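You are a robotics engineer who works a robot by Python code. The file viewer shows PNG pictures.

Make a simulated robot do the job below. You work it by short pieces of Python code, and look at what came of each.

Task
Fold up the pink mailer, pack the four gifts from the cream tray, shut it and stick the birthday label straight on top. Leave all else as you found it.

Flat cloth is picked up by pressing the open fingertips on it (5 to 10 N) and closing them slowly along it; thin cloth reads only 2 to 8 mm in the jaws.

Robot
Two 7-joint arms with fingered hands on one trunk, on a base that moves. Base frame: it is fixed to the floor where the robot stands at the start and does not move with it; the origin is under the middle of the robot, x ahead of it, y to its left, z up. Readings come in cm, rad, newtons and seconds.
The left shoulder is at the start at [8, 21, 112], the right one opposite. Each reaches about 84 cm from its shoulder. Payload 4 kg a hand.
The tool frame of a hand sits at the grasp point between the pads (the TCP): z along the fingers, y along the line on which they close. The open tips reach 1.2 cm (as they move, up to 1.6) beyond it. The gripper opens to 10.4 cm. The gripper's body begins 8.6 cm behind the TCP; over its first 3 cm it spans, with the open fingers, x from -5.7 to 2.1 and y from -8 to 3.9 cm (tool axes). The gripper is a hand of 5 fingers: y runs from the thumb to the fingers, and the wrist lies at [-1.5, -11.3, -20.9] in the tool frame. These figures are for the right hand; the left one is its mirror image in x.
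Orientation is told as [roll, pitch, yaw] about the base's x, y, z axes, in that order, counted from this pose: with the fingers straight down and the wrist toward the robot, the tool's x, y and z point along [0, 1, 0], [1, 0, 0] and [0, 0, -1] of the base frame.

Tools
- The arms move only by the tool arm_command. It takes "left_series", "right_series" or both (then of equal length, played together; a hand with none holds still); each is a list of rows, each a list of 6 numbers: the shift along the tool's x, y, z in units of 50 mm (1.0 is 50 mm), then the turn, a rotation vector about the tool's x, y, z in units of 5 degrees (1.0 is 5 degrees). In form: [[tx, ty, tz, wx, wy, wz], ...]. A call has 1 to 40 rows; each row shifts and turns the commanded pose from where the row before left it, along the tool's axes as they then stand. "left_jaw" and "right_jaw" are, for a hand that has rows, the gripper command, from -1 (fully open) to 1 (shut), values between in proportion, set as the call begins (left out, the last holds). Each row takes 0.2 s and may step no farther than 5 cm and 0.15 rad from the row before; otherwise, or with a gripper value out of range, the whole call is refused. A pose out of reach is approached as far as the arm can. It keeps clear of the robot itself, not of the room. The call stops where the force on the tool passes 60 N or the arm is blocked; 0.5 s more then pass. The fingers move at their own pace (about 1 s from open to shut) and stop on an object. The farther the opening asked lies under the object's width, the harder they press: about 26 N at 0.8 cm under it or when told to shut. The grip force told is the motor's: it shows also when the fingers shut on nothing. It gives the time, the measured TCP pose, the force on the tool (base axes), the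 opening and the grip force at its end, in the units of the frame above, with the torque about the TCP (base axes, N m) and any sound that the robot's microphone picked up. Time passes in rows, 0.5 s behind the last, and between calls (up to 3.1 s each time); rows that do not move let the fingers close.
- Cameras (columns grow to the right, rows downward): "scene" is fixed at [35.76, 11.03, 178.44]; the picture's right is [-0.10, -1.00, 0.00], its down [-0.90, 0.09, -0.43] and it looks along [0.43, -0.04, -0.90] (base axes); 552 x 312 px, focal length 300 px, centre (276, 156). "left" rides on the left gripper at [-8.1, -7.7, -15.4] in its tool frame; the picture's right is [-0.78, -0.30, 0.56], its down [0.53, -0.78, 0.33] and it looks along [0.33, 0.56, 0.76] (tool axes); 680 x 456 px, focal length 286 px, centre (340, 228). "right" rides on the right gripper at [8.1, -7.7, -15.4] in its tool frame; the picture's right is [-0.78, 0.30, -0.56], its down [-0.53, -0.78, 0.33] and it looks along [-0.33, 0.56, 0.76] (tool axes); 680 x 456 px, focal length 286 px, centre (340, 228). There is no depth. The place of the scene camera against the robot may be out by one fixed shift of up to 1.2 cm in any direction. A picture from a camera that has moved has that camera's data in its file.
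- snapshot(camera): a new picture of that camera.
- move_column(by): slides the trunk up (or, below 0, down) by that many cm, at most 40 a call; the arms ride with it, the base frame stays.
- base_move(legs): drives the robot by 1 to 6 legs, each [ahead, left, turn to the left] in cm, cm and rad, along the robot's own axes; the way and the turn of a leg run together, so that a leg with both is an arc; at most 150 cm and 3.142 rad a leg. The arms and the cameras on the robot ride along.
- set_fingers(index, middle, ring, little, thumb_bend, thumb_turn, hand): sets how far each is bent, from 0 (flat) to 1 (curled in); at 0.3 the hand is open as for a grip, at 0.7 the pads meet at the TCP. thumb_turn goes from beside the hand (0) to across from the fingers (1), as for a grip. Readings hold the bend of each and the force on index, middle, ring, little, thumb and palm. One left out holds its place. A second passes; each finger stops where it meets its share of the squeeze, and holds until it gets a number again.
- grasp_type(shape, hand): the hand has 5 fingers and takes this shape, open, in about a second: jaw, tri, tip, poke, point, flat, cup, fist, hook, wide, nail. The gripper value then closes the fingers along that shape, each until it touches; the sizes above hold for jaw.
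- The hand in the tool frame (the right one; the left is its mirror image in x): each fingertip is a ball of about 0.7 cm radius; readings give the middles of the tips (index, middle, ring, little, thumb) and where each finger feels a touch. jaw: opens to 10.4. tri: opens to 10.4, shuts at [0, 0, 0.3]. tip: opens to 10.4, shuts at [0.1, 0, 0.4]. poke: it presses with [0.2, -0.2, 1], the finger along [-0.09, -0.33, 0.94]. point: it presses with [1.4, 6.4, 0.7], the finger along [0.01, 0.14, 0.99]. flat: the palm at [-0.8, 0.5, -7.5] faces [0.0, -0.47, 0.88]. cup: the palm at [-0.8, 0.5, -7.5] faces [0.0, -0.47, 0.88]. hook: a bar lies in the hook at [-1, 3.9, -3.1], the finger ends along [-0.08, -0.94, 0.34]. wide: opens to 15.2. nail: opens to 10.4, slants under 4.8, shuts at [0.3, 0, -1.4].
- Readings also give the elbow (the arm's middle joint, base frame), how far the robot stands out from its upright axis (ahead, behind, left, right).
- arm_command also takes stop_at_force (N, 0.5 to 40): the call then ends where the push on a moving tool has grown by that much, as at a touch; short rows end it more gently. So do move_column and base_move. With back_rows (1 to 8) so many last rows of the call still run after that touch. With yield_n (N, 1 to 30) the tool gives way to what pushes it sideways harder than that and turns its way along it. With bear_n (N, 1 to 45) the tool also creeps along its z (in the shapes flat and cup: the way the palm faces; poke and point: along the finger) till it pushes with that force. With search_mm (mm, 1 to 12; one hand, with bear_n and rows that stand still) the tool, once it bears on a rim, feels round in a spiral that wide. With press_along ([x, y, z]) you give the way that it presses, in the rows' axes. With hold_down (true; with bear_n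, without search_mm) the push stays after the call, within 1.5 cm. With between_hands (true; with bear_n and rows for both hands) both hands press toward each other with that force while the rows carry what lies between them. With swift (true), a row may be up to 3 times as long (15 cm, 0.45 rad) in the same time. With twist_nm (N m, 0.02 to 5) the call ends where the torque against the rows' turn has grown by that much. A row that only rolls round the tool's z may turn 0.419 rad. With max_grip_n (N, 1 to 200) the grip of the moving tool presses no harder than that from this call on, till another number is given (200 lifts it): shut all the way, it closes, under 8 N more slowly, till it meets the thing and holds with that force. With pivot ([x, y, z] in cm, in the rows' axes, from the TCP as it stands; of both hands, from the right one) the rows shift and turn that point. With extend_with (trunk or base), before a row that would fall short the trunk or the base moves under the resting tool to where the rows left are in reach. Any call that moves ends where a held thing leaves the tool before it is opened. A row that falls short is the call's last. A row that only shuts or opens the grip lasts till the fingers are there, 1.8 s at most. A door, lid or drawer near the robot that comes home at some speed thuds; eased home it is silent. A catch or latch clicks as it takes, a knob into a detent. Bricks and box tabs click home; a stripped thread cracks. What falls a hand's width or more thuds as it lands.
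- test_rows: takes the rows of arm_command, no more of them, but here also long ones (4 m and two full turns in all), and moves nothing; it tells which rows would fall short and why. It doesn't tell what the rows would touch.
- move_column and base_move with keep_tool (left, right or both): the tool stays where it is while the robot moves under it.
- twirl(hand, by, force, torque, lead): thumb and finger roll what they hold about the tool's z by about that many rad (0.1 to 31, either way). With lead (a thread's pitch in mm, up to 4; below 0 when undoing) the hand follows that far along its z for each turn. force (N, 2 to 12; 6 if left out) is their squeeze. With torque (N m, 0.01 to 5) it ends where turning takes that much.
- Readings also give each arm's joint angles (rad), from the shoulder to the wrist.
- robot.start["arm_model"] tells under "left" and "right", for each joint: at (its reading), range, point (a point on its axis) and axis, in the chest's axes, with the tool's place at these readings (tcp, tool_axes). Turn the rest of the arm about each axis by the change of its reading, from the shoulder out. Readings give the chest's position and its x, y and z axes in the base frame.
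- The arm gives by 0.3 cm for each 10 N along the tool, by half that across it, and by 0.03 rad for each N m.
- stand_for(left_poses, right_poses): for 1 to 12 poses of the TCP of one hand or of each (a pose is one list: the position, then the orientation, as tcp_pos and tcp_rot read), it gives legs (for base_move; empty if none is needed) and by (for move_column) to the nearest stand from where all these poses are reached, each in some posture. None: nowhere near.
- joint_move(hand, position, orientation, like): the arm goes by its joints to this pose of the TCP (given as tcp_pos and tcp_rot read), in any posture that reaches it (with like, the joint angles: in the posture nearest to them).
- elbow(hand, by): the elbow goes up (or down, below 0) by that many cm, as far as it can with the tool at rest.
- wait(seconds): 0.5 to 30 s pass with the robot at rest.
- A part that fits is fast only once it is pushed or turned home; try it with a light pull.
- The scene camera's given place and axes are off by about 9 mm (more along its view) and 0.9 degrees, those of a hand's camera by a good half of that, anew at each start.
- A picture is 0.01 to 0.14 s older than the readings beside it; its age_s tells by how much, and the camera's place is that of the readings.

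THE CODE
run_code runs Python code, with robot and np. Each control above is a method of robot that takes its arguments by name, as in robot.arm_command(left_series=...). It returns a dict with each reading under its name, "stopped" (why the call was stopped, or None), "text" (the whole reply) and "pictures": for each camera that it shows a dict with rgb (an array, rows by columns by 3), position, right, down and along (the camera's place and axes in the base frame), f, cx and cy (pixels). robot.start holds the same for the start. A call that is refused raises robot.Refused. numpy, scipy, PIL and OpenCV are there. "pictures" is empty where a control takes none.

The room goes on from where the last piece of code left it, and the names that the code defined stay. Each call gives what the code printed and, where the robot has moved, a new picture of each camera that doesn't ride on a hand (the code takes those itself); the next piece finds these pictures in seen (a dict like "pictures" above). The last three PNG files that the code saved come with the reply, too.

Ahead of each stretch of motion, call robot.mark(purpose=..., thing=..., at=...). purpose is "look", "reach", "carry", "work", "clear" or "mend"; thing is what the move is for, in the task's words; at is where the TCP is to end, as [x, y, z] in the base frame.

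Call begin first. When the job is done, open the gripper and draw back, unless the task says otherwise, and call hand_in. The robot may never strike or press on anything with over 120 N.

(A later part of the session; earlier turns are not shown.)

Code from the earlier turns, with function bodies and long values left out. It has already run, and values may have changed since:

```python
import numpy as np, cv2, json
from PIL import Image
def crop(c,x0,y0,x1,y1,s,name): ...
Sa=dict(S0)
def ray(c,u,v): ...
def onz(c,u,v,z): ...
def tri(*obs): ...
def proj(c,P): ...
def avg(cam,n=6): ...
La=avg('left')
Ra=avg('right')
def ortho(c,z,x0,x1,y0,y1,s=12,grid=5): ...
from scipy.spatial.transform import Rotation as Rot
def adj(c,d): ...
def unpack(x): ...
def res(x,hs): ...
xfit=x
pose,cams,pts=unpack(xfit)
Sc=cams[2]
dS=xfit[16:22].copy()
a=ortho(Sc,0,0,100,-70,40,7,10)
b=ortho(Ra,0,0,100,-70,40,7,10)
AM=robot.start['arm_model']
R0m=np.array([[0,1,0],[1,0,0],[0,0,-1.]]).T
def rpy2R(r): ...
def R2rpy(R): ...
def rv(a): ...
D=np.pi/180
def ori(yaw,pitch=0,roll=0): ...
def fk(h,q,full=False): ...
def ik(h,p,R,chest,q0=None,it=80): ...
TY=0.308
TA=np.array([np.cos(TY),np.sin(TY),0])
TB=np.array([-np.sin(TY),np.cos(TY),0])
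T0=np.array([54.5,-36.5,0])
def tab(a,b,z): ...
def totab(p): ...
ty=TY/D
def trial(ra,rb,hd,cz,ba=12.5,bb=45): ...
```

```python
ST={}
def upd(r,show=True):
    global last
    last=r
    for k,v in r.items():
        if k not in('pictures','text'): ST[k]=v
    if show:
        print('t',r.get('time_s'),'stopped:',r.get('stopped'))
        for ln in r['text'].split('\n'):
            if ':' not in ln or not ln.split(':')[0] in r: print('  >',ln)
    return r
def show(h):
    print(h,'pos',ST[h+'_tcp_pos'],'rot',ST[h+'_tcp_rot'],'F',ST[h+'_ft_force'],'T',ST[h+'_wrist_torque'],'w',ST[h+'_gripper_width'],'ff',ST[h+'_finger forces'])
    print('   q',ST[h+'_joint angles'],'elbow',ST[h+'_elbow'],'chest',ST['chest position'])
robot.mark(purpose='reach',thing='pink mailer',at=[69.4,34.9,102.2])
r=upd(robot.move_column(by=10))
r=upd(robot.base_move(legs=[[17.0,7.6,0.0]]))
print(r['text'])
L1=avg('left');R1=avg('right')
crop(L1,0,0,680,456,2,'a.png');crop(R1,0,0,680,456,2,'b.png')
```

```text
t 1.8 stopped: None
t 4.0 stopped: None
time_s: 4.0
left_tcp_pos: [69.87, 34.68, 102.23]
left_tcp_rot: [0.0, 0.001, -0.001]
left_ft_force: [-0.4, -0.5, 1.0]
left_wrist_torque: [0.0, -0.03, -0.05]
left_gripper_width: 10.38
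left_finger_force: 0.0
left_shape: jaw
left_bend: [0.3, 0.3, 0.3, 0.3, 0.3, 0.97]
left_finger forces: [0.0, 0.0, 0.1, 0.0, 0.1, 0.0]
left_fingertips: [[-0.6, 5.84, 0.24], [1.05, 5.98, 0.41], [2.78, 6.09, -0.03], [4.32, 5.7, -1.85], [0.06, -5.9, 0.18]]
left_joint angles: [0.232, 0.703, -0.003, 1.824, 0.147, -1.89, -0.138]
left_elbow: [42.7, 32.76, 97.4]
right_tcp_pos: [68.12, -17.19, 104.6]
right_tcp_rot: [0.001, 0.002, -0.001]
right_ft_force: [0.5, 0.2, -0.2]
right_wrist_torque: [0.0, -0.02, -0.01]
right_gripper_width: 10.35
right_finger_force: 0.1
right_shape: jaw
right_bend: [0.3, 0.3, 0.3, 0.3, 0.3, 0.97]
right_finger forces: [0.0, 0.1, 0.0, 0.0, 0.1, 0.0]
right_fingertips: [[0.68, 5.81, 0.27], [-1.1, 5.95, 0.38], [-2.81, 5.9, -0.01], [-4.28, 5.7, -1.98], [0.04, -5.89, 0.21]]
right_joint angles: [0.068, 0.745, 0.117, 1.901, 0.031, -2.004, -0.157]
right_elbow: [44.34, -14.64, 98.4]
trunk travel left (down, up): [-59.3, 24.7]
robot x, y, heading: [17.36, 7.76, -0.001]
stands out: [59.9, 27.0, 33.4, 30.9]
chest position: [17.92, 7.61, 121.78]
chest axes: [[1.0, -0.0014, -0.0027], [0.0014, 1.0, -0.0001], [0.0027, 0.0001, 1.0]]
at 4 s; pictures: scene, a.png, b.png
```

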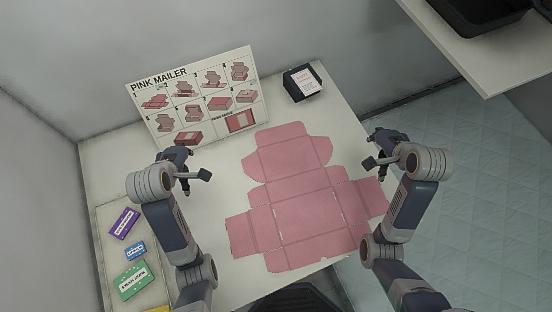

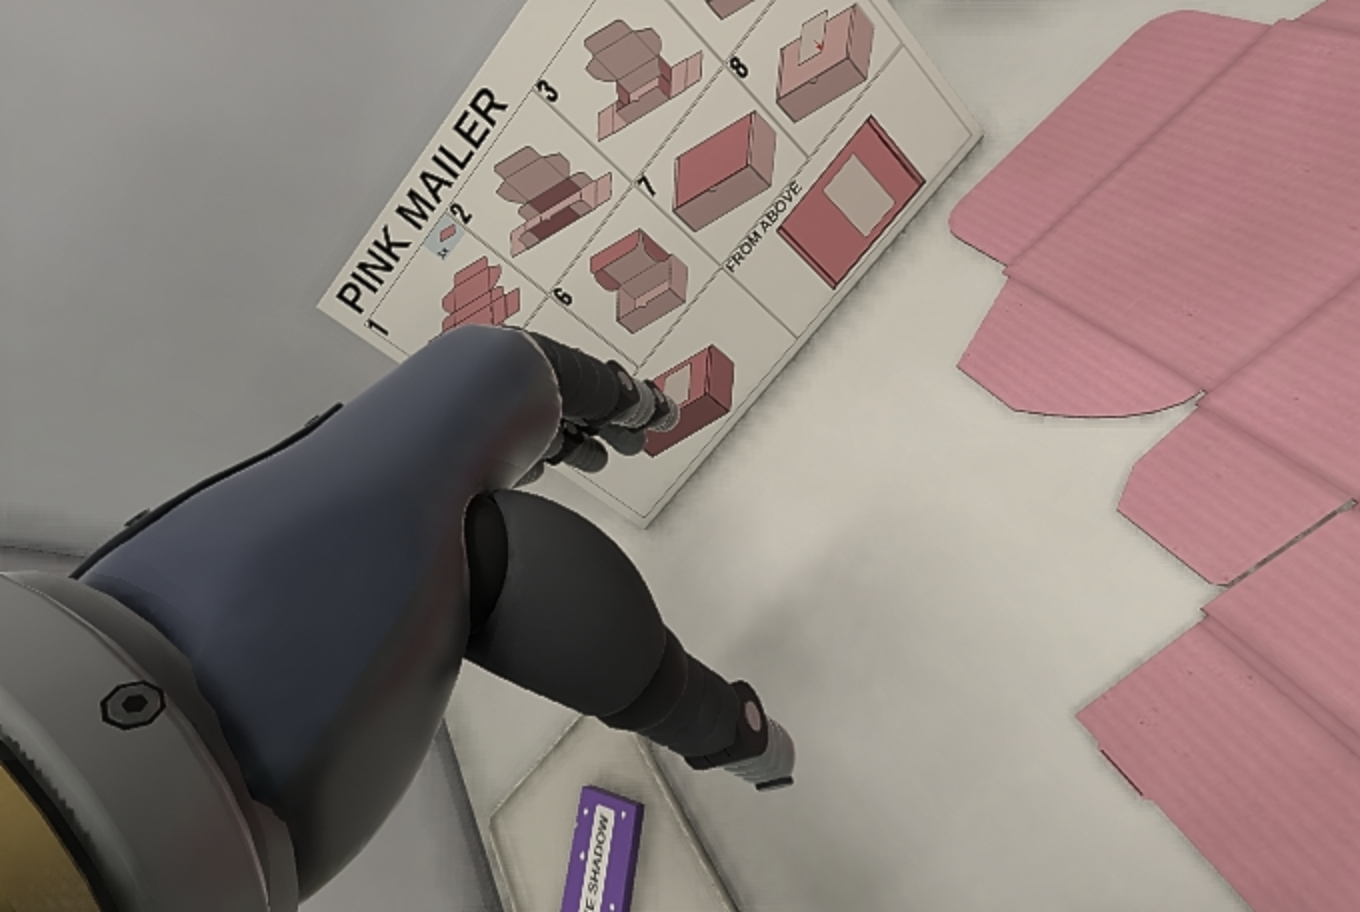

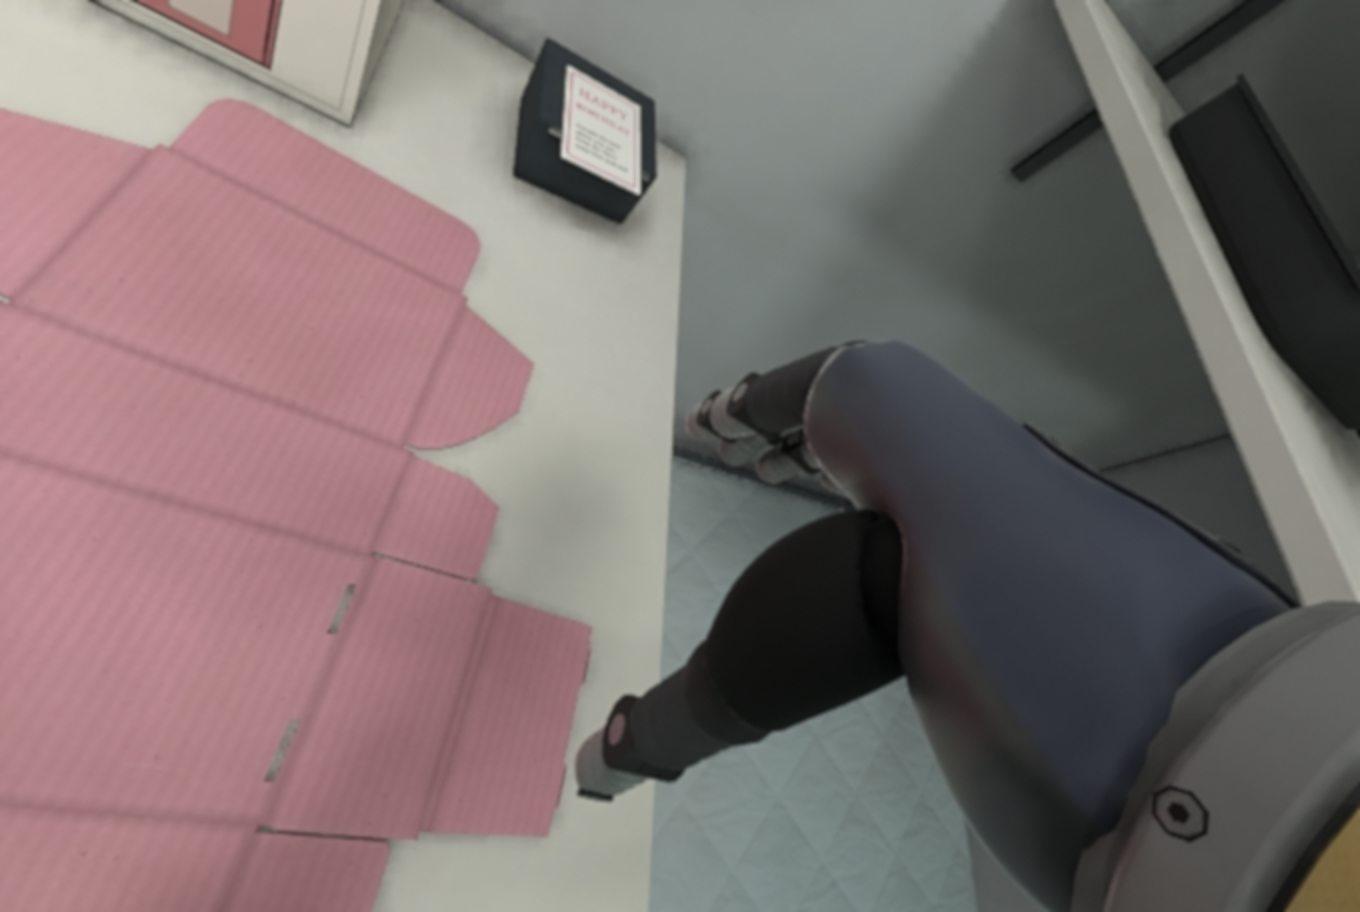

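```python
# ---- box model: u forward, v left, h up (inner face of the base at h=0)
BOX=dict(c=np.array([60.23,0.07,79.4]),yaw=0.195)
def BR(): return rv([0,0,BOX['yaw']])
def bw(u,v,h): return BOX['c']+BR()@np.array([u,v,h],float)
def wb(p): return BR().T@(np.array(p,float)-BOX['c'])
def bo(yaw,pitch=0,roll=0): return ori(yaw+BOX['yaw']/D,pitch,roll)
def hinge(p,a,th):
    R=rv(np.array(a,float)*th*D); T=np.eye(4); T[:3,:3]=R; T[:3,3]=np.array(p)-R@np.array(p); return T
ANG=dict(F=0,B=0,L=0,T=0,**{k+s:0 for k in('ef','eb','o','s','i','d') for s in 'lr'})
def panels(A=None):
    A=dict(ANG,**(A or {})); P={}
    I=np.eye(4)
    TF=hinge([-7.35,0,0],[0,1,0],A['F']); TBk=hinge([7.35,0,0],[0,-1,0],A['B']); TL=TBk@hinge([15,0,0],[0,-1,0],A['L']); TT=TL@hinge([29.1,0,0],[0,-1,0],A['T'])
    P['base']=(I,[(-7.35,-11.3),(7.35,-11.3),(7.35,11.3),(-7.35,11.3)])
    P['F']=(TF,[(-7.35,-11.1),(-14.78,-11.1),(-14.78,11.1),(-7.35,11.1)])
    P['B']=(TBk,[(7.35,-11.1),(15,-11.1),(15,11.1),(7.35,11.1)])
    P['L']=(TL,[(15,-10.2),(29.1,-10.2),(29.1,10.2),(15,10.2)])
    P['T']=(TT,[(29.1,-9.8),(34.3,-9.6),(35.6,-9),(36.1,-7.7),(36.1,7.7),(35.6,9),(34.3,9.6),(29.1,9.8)])
    for s,g in(('l',1),('r',-1)):
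        m=lambda L:[(a,b*g) for a,b in L]
        P['ef'+s]=(TF@hinge([0,11.1*g,0],[g,0,0],A['ef'+s]),m([(-7.55,11.1),(-7.7,17.85),(-13.03,17.85),(-14.4,15.6),(-14.6,11.1)]))
        P['eb'+s]=(TBk@hinge([0,11.1*g,0],[g,0,0],A['eb'+s]),m([(7.55,11.1),(7.7,17.85),(13.03,17.85),(14.4,15.6),(14.6,11.1)]))
        To=hinge([0,11.4*g,0],[g,0,0],A['o'+s]); Ts=To@hinge([0,19.0*g,0],[g,0,0],A['s'+s]); Ti=Ts@hinge([0,19.65*g,0],[g,0,0],A['i'+s])
        P['o'+s]=(To,m([(-7.3,11.4),(-7.3,19),(7.3,19),(7.3,11.4)]))
        P['s'+s]=(Ts,m([(-6.8,19),(-6.8,19.65),(6.8,19.65),(6.8,19)]))
        P['i'+s]=(Ti,m([(-6.8,19.65),(-6.62,26.97),(6.62,26.97),(6.8,19.65)]))
        P['d'+s]=(TL@hinge([0,10.2*g,0],[g,0,0],A['d'+s]),m([(15.05,10.2),(15.7,12.3),(17.7,14.6),(21,16.95),(25.88,16.95),(28.4,10.2)]))
    out={}
    for k,(T,pl) in P.items():
        Q=np.array([[a,b,0,1] for a,b in pl])@T.T
        out[k]=Q[:,:3]
    return out,{k:v[0] for k,v in P.items()}
def bpt(panel,u,v,h=0,A=None):
    T=panels(A)[1][panel]; return bw(*(T@np.array([u,v,h,1.]))[:3])
def overlay(c,name,s=2,A=None,box=None,pts=(),draw=True):
    im=cv2.resize(c['rgb'],None,fx=s,fy=s,interpolation=cv2.INTER_CUBIC)
    if draw:
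      for k,Q in panels(A)[0].items():
        W=np.array([bw(*q) for q in Q])
        if ((W-c['position'])@np.array(c['along'])).min()<1: continue
        uv=proj(c,W)*s-.5
        cv2.polylines(im,[(uv*16).astype(np.int32)],True,(0,255,255),1,cv2.LINE_AA,4)
    for p in pts:
        uv=proj(c,p)*s-.5; rr=.7*c['f']*s/((np.array(p)-c['position'])@np.array(c['along']))
        cv2.circle(im,(int(uv[0]),int(uv[1])),int(abs(rr)),(255,255,0),1,cv2.LINE_AA)
    if box: im=im[int(box[1]*s):int(box[3]*s),int(box[0]*s):int(box[2]*s)]
    if name: Image.fromarray(im).save(name)
    return im
def cur(h): return np.array(ST[h+'_tcp_pos'],float),rpy2R(ST[h+'_tcp_rot'])
def tips(h):
    p,R=cur(h); return p+np.array(ST[h+'_fingertips'])@R.T
overlay(L1,'a.png',pts=tips('left'));overlay(R1,'b.png',pts=tips('right'));overlay(adj(seen['scene'],dS),'c.png',3,pts=np.r_[tips('left'),tips('right')])
```

```text
at 4 s; pictures: a.png, b.png, c.png
```

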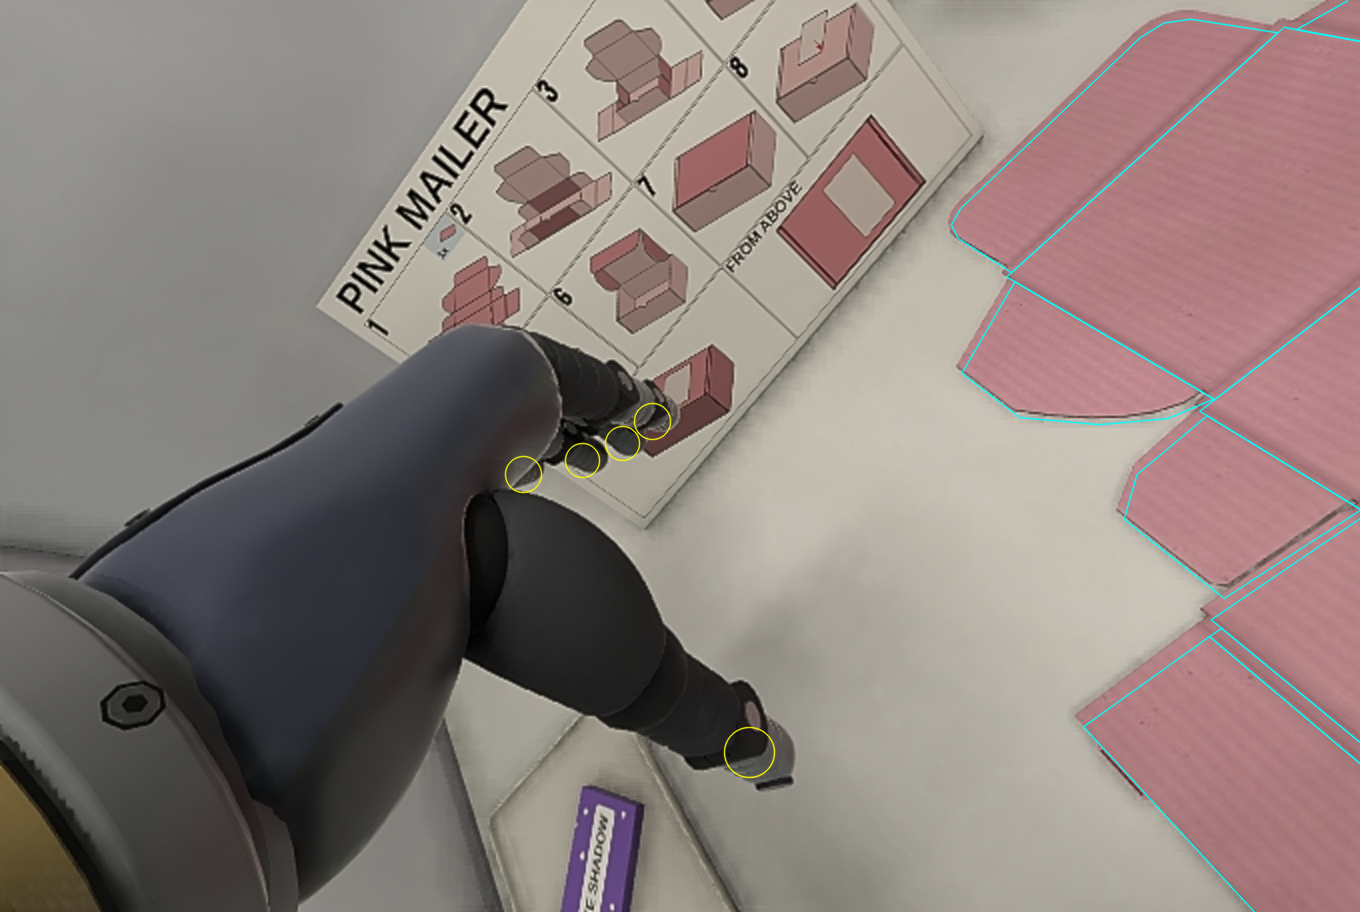

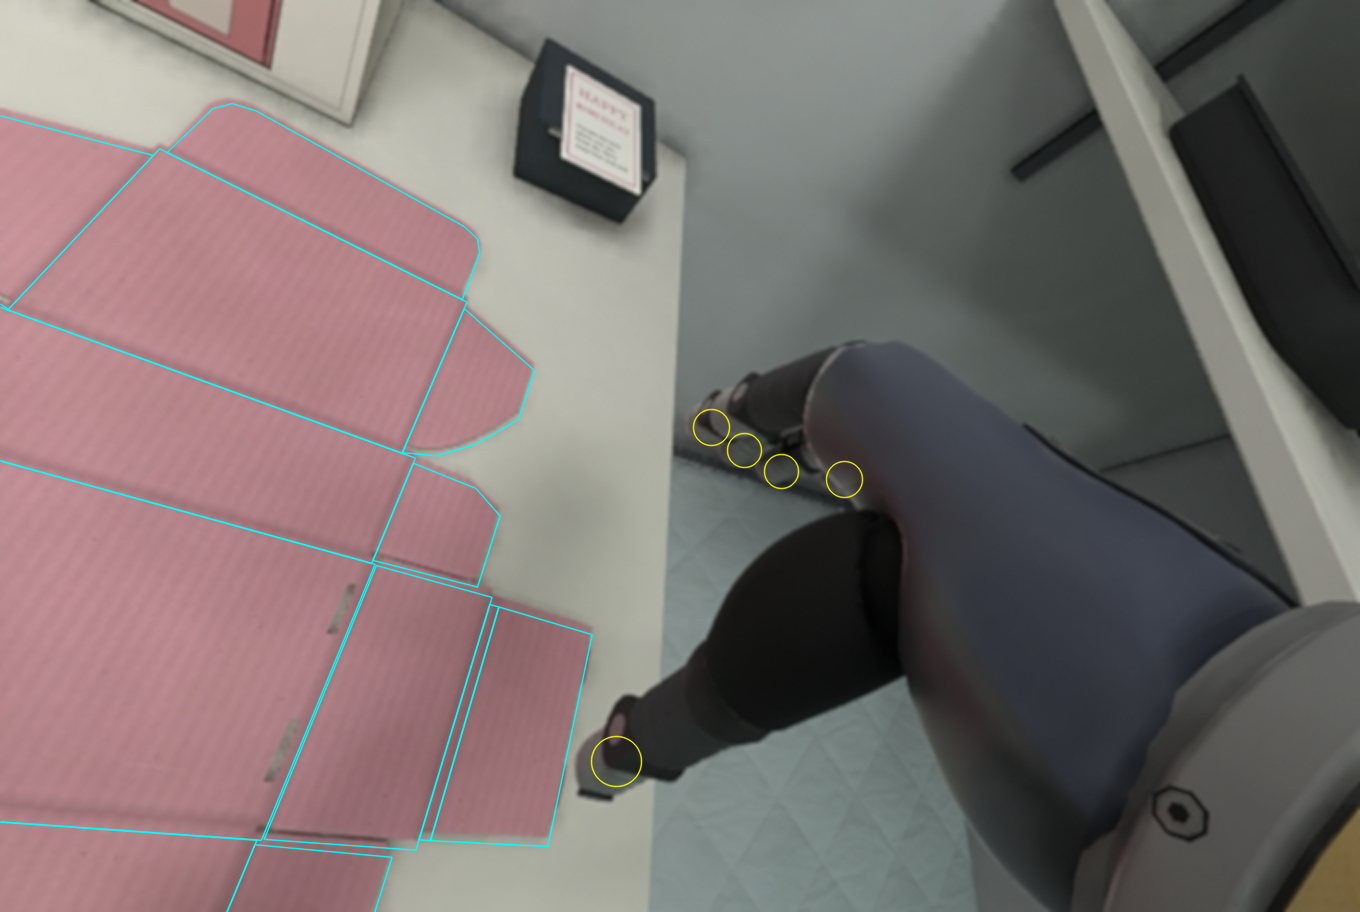

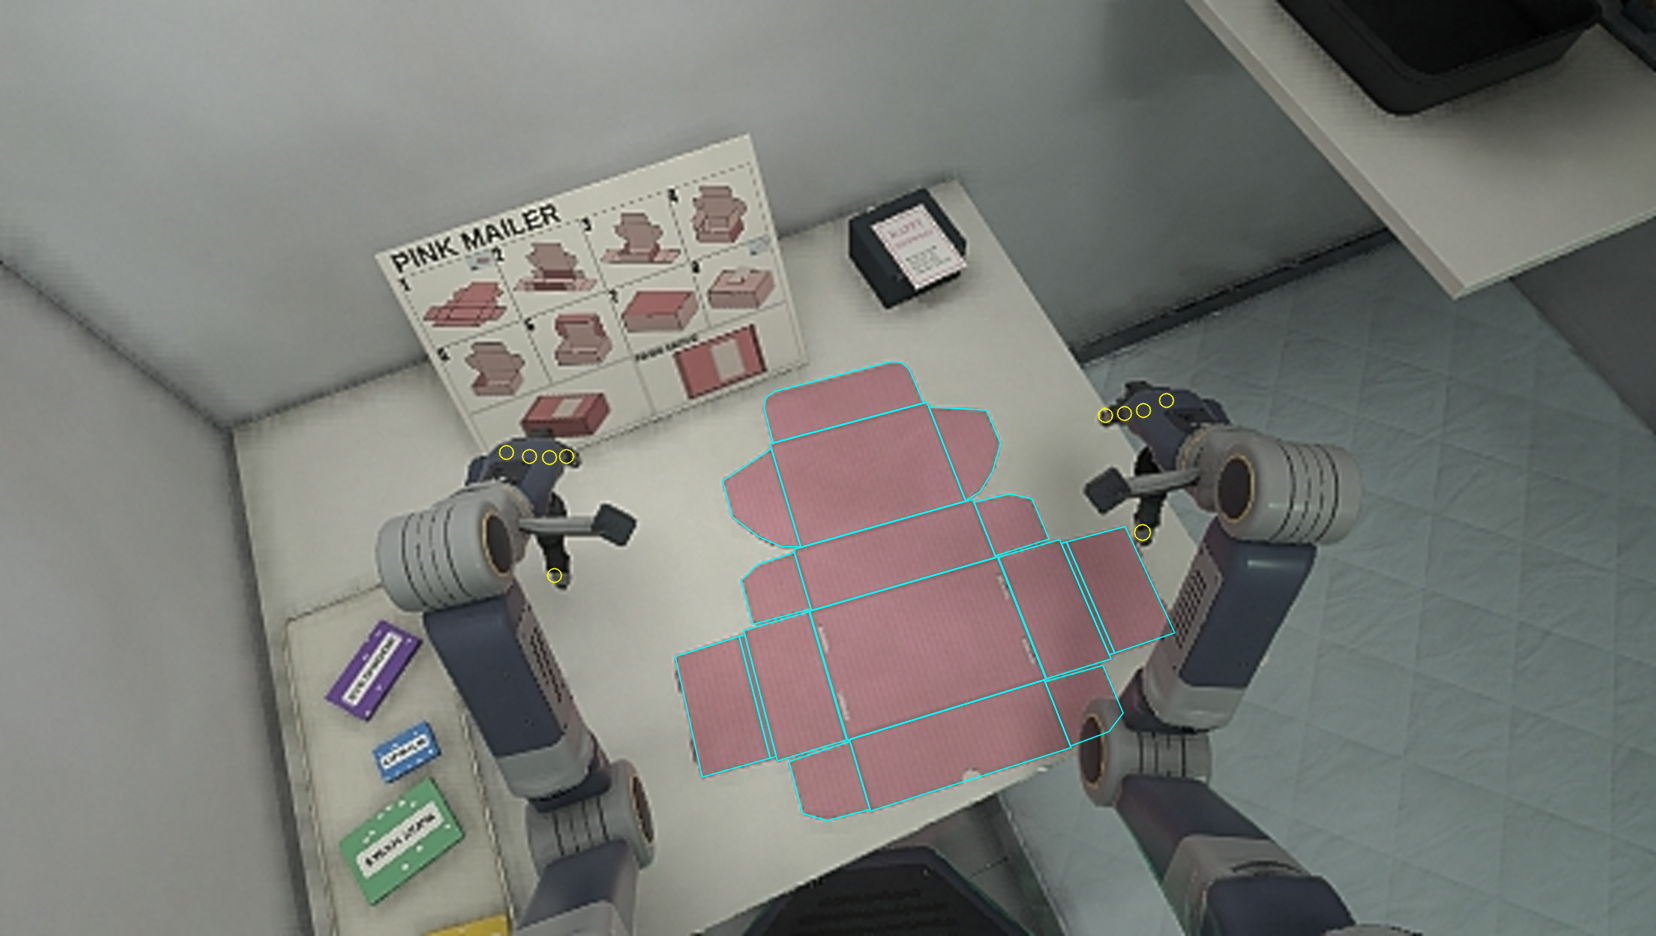

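```python
o,d1=ray(R1,1058/2,10/2);_,d2=ray(R1,1298/2,600/2);n=np.cross(d1,d2)
for u,v in[(1455/3,298/3),(1190/3,5/3)]:
    os_,d=ray(Sc,u,v);t=(o-os_)@n/(d@n);print('shelf',(os_+t*d).round(1),totab(os_+t*d).round(1))
lab_s=[(265+352/14,50+352/14),(265+590/14,50+250/14),(265+803/14,50+542/14),(265+568/14,50+653/14)]
lab_r=[(568/2,65/2),(641/2,105/2),(641/2,194/2),(560/2,158/2)]
for a,b in zip(lab_s,lab_r): print('label',tri((Sc,*a),(R1,*b)))
BOX['c']=BOX['c']+[0.45,0.05,0]
dS[:3]+=[0.45,0.05,0]; Sc=adj(Sa,dS)
from scipy.spatial.transform import Slerp
from scipy.interpolate import CubicSpline,PchipInterpolator
def rows_of(p,R,poses):
    rows=[]
    for q,Q in poses:
        rows.append([*(R.T@(q-p)/5),*(Rot.from_matrix(R.T@Q).as_rotvec()/(5*D))]); p,R=q,Q
    return [[float(x) for x in r] for r in rows]
def path(way,step=3.0,astep=.11,n=None,off=None,ease=True):
    "way: list of (point,R); point is the TCP, or the tool point off. Smooth path through them."
    off=np.zeros(3) if off is None else np.array(off,float)
    P=np.array([w[0] for w in way],float); Rs=Rot.from_matrix([w[1] for w in way])
    dl=[max(np.linalg.norm(P[i+1]-P[i])/step,(Rs[i].inv()*Rs[i+1]).magnitude()/astep,1e-3) for i in range(len(P)-1)]
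    s=np.r_[0,np.cumsum(dl)]
    if n is None: n=int(np.ceil(s[-1]*(1.2 if ease else 1)))+(1 if ease else 0)
    t=np.arange(1,n+1)/n
    if ease: t=0.5*t+0.5*(3*t**2-2*t**3)
    f=PchipInterpolator(s,P) if len(P)>2 else (lambda x:P[0]+(P[1]-P[0])*x/s[-1])
    sl=Slerp(s,Rs); out=[]
    for x in np.clip(t*s[-1],0,s[-1]):
        Q=sl(x).as_matrix(); out.append((f(x)-Q@off,Q))
    return out
def here(h,off=None):
    p,R=cur(h); return (p+(R@np.array(off,float) if off is not None else 0),R)
def mk(left=None,right=None):
    kw={}
    n=max(len(x) for x in(left,right) if x is not None)
    for h,ps in(('left',left),('right',right)):
        if ps is not None:
            rw=rows_of(*cur(h),ps); rw+=[[0.]*6]*(n-len(rw)); kw[h+'_series']=rw
    return kw
def test(left=None,right=None):
    r=robot.test_rows(**mk(left,right)); print(r['text'])
def go(left=None,right=None,**k):
    r=upd(robot.arm_command(**mk(left,right),**k))
    for h,ps in(('left',left),('right',right)):
        if ps is not None:
            show(h); p,R=cur(h); print('   box',wb(p).round(2),'miss',(p-ps[-1][0]).round(2),round(Rot.from_matrix(R.T@ps[-1][1]).magnitude(),3))
    return r
def mark(purpose,thing,at): robot.mark(purpose=purpose,thing=thing,at=[round(float(x),1) for x in at])
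RL=bo(-75)
pl=path([here('left'),(bw(5,14,12),bo(-55)),(bw(4.0,7.5,3.0),RL)])
print(len(pl)); test(left=pl)
for t_ in np.array(ST['left_fingertips']): print(wb(pl[-1][0]+RL@t_).round(2))
```

```text
shelf [ 78.  -45.7 113.2] [ 19.6 -15.9 113.2]
shelf [116.4 -32.4 113.4] [ 60.2 -14.9 113.4]
label (array([112.99,   0.55,  87.1 ]), array([0.1, 0.1]))
label (array([115.38,  -6.29,  87.66]), array([0.06, 0.06]))
label (array([104.93, -10.59,  87.68]), array([0.09, 0.09]))
label (array([102.21,  -3.89,  87.28]), array([0., 0.]))
15
every row is in reach
left fingertips at the last pose, as now bent (base frame): [[65.0, 2.8, 82.2], [66.6, 3.4, 82.1], [68.1, 4.1, 82.5], [69.4, 5.0, 84.4], [60.4, 13.5, 82.3]]
[4.93 1.7  2.76]
[6.56 2.   2.59]
[8.26 2.34 3.03]
[9.65 3.11 4.85]
[ 2.53 13.21  2.82]
at 4 s; pictures: scene
```

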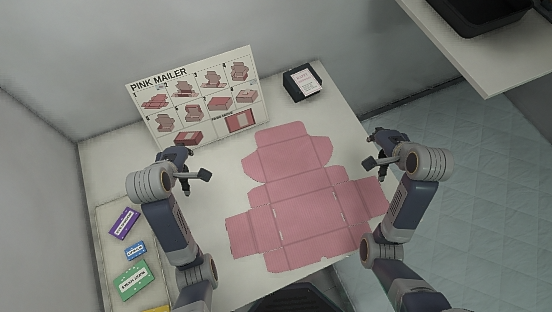

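```python
mark('reach','pink mailer: front wall',bw(-26,-14,4))
r=upd(robot.grasp_type(shape='point',hand='right')); print(ST['right_bend'],ST['right_fingertips'])
r=upd(robot.set_fingers(index=0.0,hand='right')); print(ST['right_bend'],ST['right_fingertips'],ST['right_shape'])
R2=avg('right',3); overlay(R2,'b.png',pts=tips('right'),draw=False)
crop(avg('scene',3),340,110,440,200,10,'c.png')
```

```text
t 5.6 stopped: None
[0.26, 0.97, 0.98, 0.96, 0.98, 0.6] [[1.41, 6.56, -0.03], [-0.85, -0.74, -5.21], [-2.49, -1.11, -5.99], [-3.65, -1.14, -6.05], [1.78, 3.15, -2.69]]
t 7.5 stopped: None
[0.0, 1.0, 1.0, 1.0, 0.99, 0.87] [[1.17, 9.59, -2.55], [-0.82, -0.68, -5.8], [-2.52, -1.02, -6.27], [-3.77, -1.03, -6.69], [1.85, 3.14, -2.74]] fingers
at 7 s; pictures: scene, b.png, c.png
```

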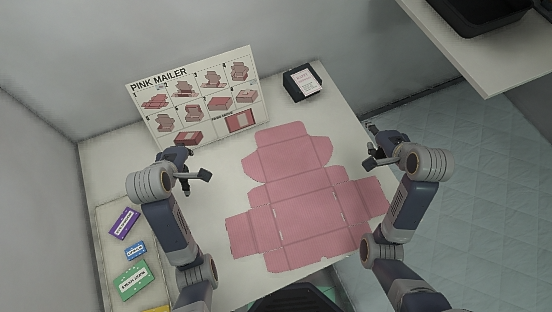

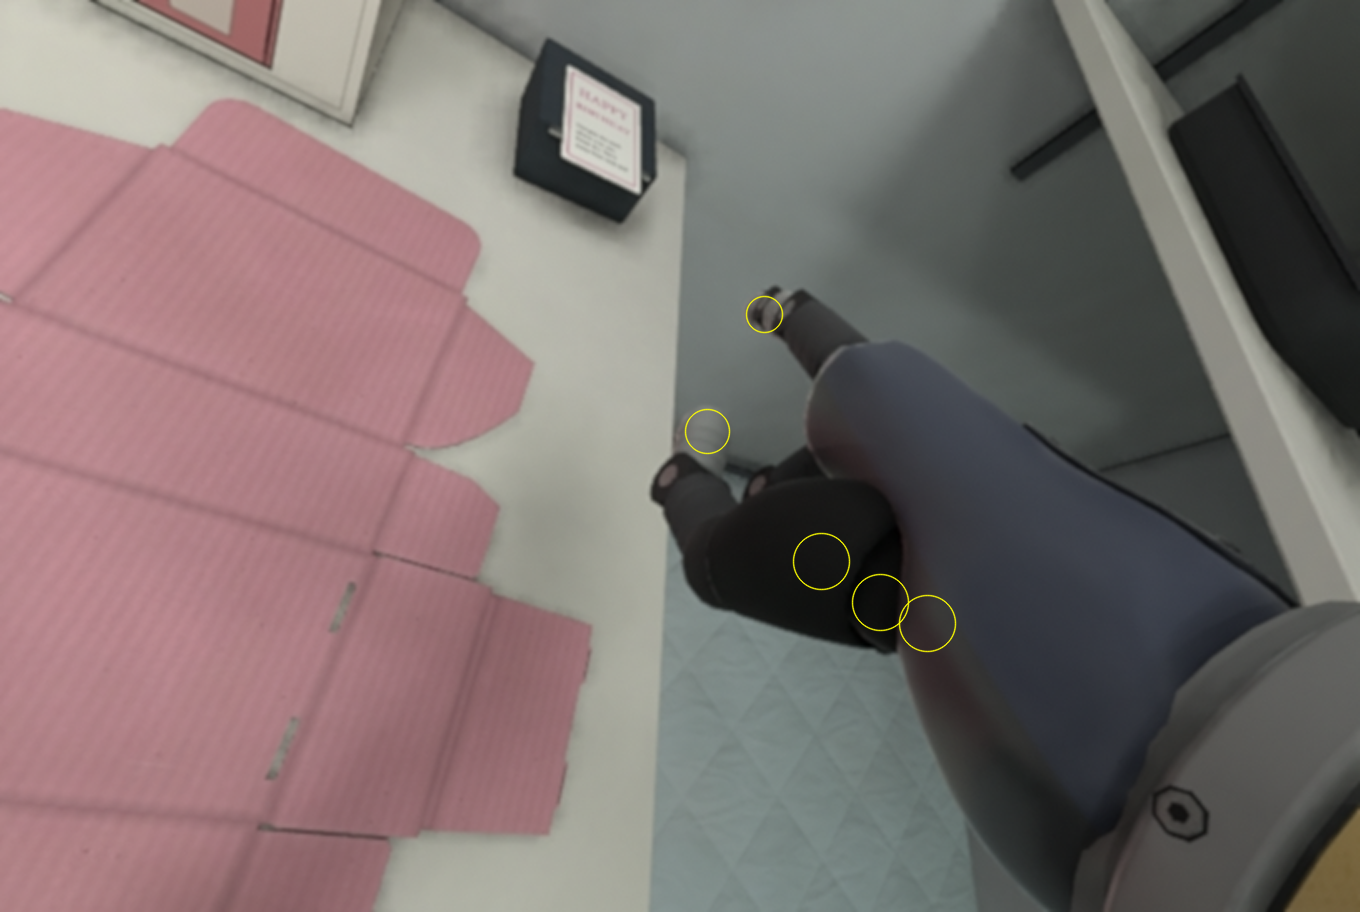

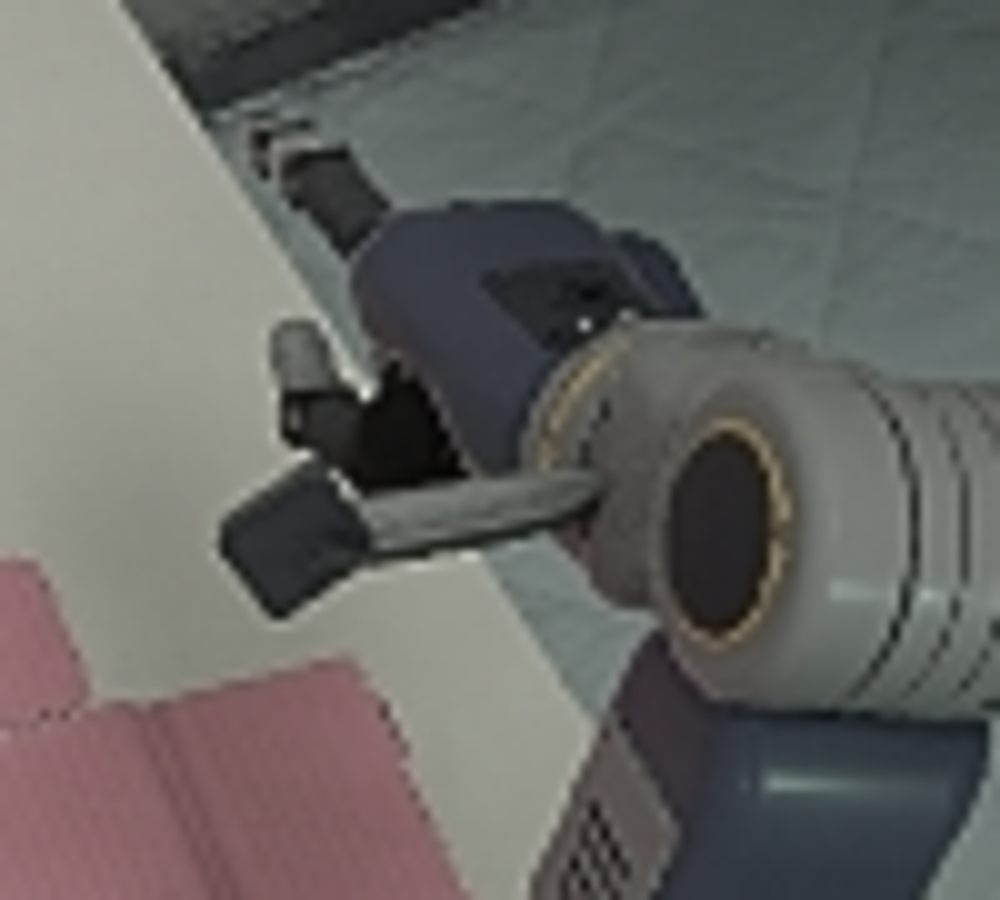

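```python
IX=np.array([1.17,9.59,-2.55])
RR=bo(32,4)
pl=path([here('left'),(bw(4.5,14,12),bo(-55)),(bw(3.3,7.5,2.2),RL)],n=18)
pr=path([here('right',IX),(bw(-12,-16,14),bo(20,4)),(bw(-21.5,-8.5,2),RR)],off=IX,n=18)
test(pl,pr)
```

```text
every row is in reach
left fingertips at the last pose, as now bent (base frame): [[64.3, 2.6, 81.4], [65.9, 3.3, 81.3], [67.5, 3.9, 81.7], [68.7, 4.9, 83.6], [59.7, 13.4, 81.5]]
right fingertips at the last pose, as now bent (base frame): [[41.3, -12.5, 81.4], [35.4, -20.9, 85.4], [36.3, -22.3, 86.0], [37.1, -23.1, 86.4], [36.2, -16.5, 82.1]]
at 7 s; pictures: scene
```

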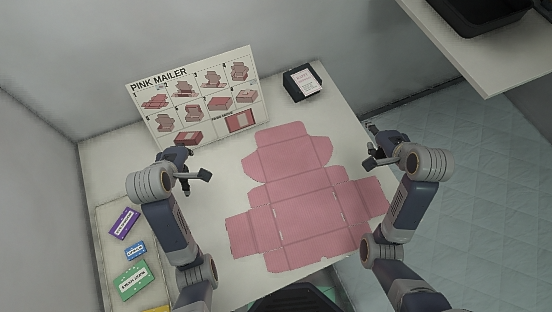

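```python
mark('reach','pink mailer',bw(3.3,7.5,1.0))
r=go(pl,pr)
p,R=cur('left')
r=go(left=[(p-[0,0,.3*k],RL) for k in range(1,8)],stop_at_force=4)
print(ST['left_fingertips'],tips('left').round(2))
def look(A=None,draw=True,n=2):
    global Ln,Rn,Sn
    Ln=cal(avg('left',n),'left');Rn=cal(avg('right',n),'right');Sn=adj(avg('scene',n+1),dS)
    overlay(Ln,'a.png',A=A,pts=np.r_[tips('left')[[0,4]],tips('right')[[0]]],draw=draw);overlay(Rn,'b.png',A=A,pts=np.r_[tips('right')[[0,4]],tips('left')[[0]]],draw=draw)
    overlay(Sn,'c.png',5,A=A,box=(170,90,450,312),pts=np.r_[tips('left')[[0,4]],tips('right')[[0,4]]],draw=draw)
DC={'left':np.zeros(6),'right':np.zeros(6)}
def cal(c,h):
    p,R=cur(h); d=DC[h]; c2=adj(c,np.r_[R@d[:3],R@d[3:]]); c2['raw']=c; c2['R']=R; return c2
look()
```

```text
t 14.7 stopped: None
left pos [62.39, 7.9, 81.69] rot [-0.008, 0.0, -1.112] F [-0.6, 0.4, 0.1] T [-0.01, 0.0, 0.01] w 10.38 ff [0.1, 0.1, 0.1, 0.0, 0.0, 0.1]
   q [-0.07, 0.279, -0.264, 1.58, 0.518, -1.374, -0.745] elbow [31.98, 28.5, 92.44] chest [17.64, 7.54, 121.83]
   box [3.19 7.3  2.29] miss [-0.07 -0.22  0.09] 0.008
right pos [35.05, -20.15, 79.76] rot [0.002, 0.069, 0.751] F [0.5, 0.0, 0.5] T [0.01, -0.01, 0.03] w 5.04 ff [0.1, 0.1, 0.1, 0.0, 0.1, 0.0]
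   q [-0.269, 0.899, 2.41, 2.143, -0.485, -1.991, -3.012] elbow [48.64, -5.88, 104.35] chest [17.64, 7.54, 121.83]
   box [-29.07 -14.92   0.36] miss [ 0.12 -0.24  0.23] 0.003
t 16.6 stopped: None
left pos [62.25, 7.97, 79.75] rot [0.003, 0.003, -1.122] F [0.2, -0.6, 0.4] T [0.02, -0.01, 0.01] w 10.38 ff [0.0, 0.0, 0.0, 0.1, 0.0, 0.0]
   q [-0.068, 0.258, -0.267, 1.541, 0.515, -1.321, -0.785] elbow [31.08, 28.89, 92.31] chest [17.64, 7.55, 121.83]
   box [3.06 7.4  0.35] miss [-0.14  0.07  0.16] 0.009
[[-0.6, 5.84, 0.24], [1.05, 5.98, 0.41], [2.78, 6.09, -0.03], [4.32, 5.7, -1.85], [0.06, -5.9, 0.18]] [[64.24  2.45 79.49]
 [65.79  3.04 79.33]
 [67.4   3.69 79.77]
 [68.61  4.7  81.6 ]
 [59.74 13.31 79.59]]
at 17 s; pictures: scene, a.png, b.png, c.png
```

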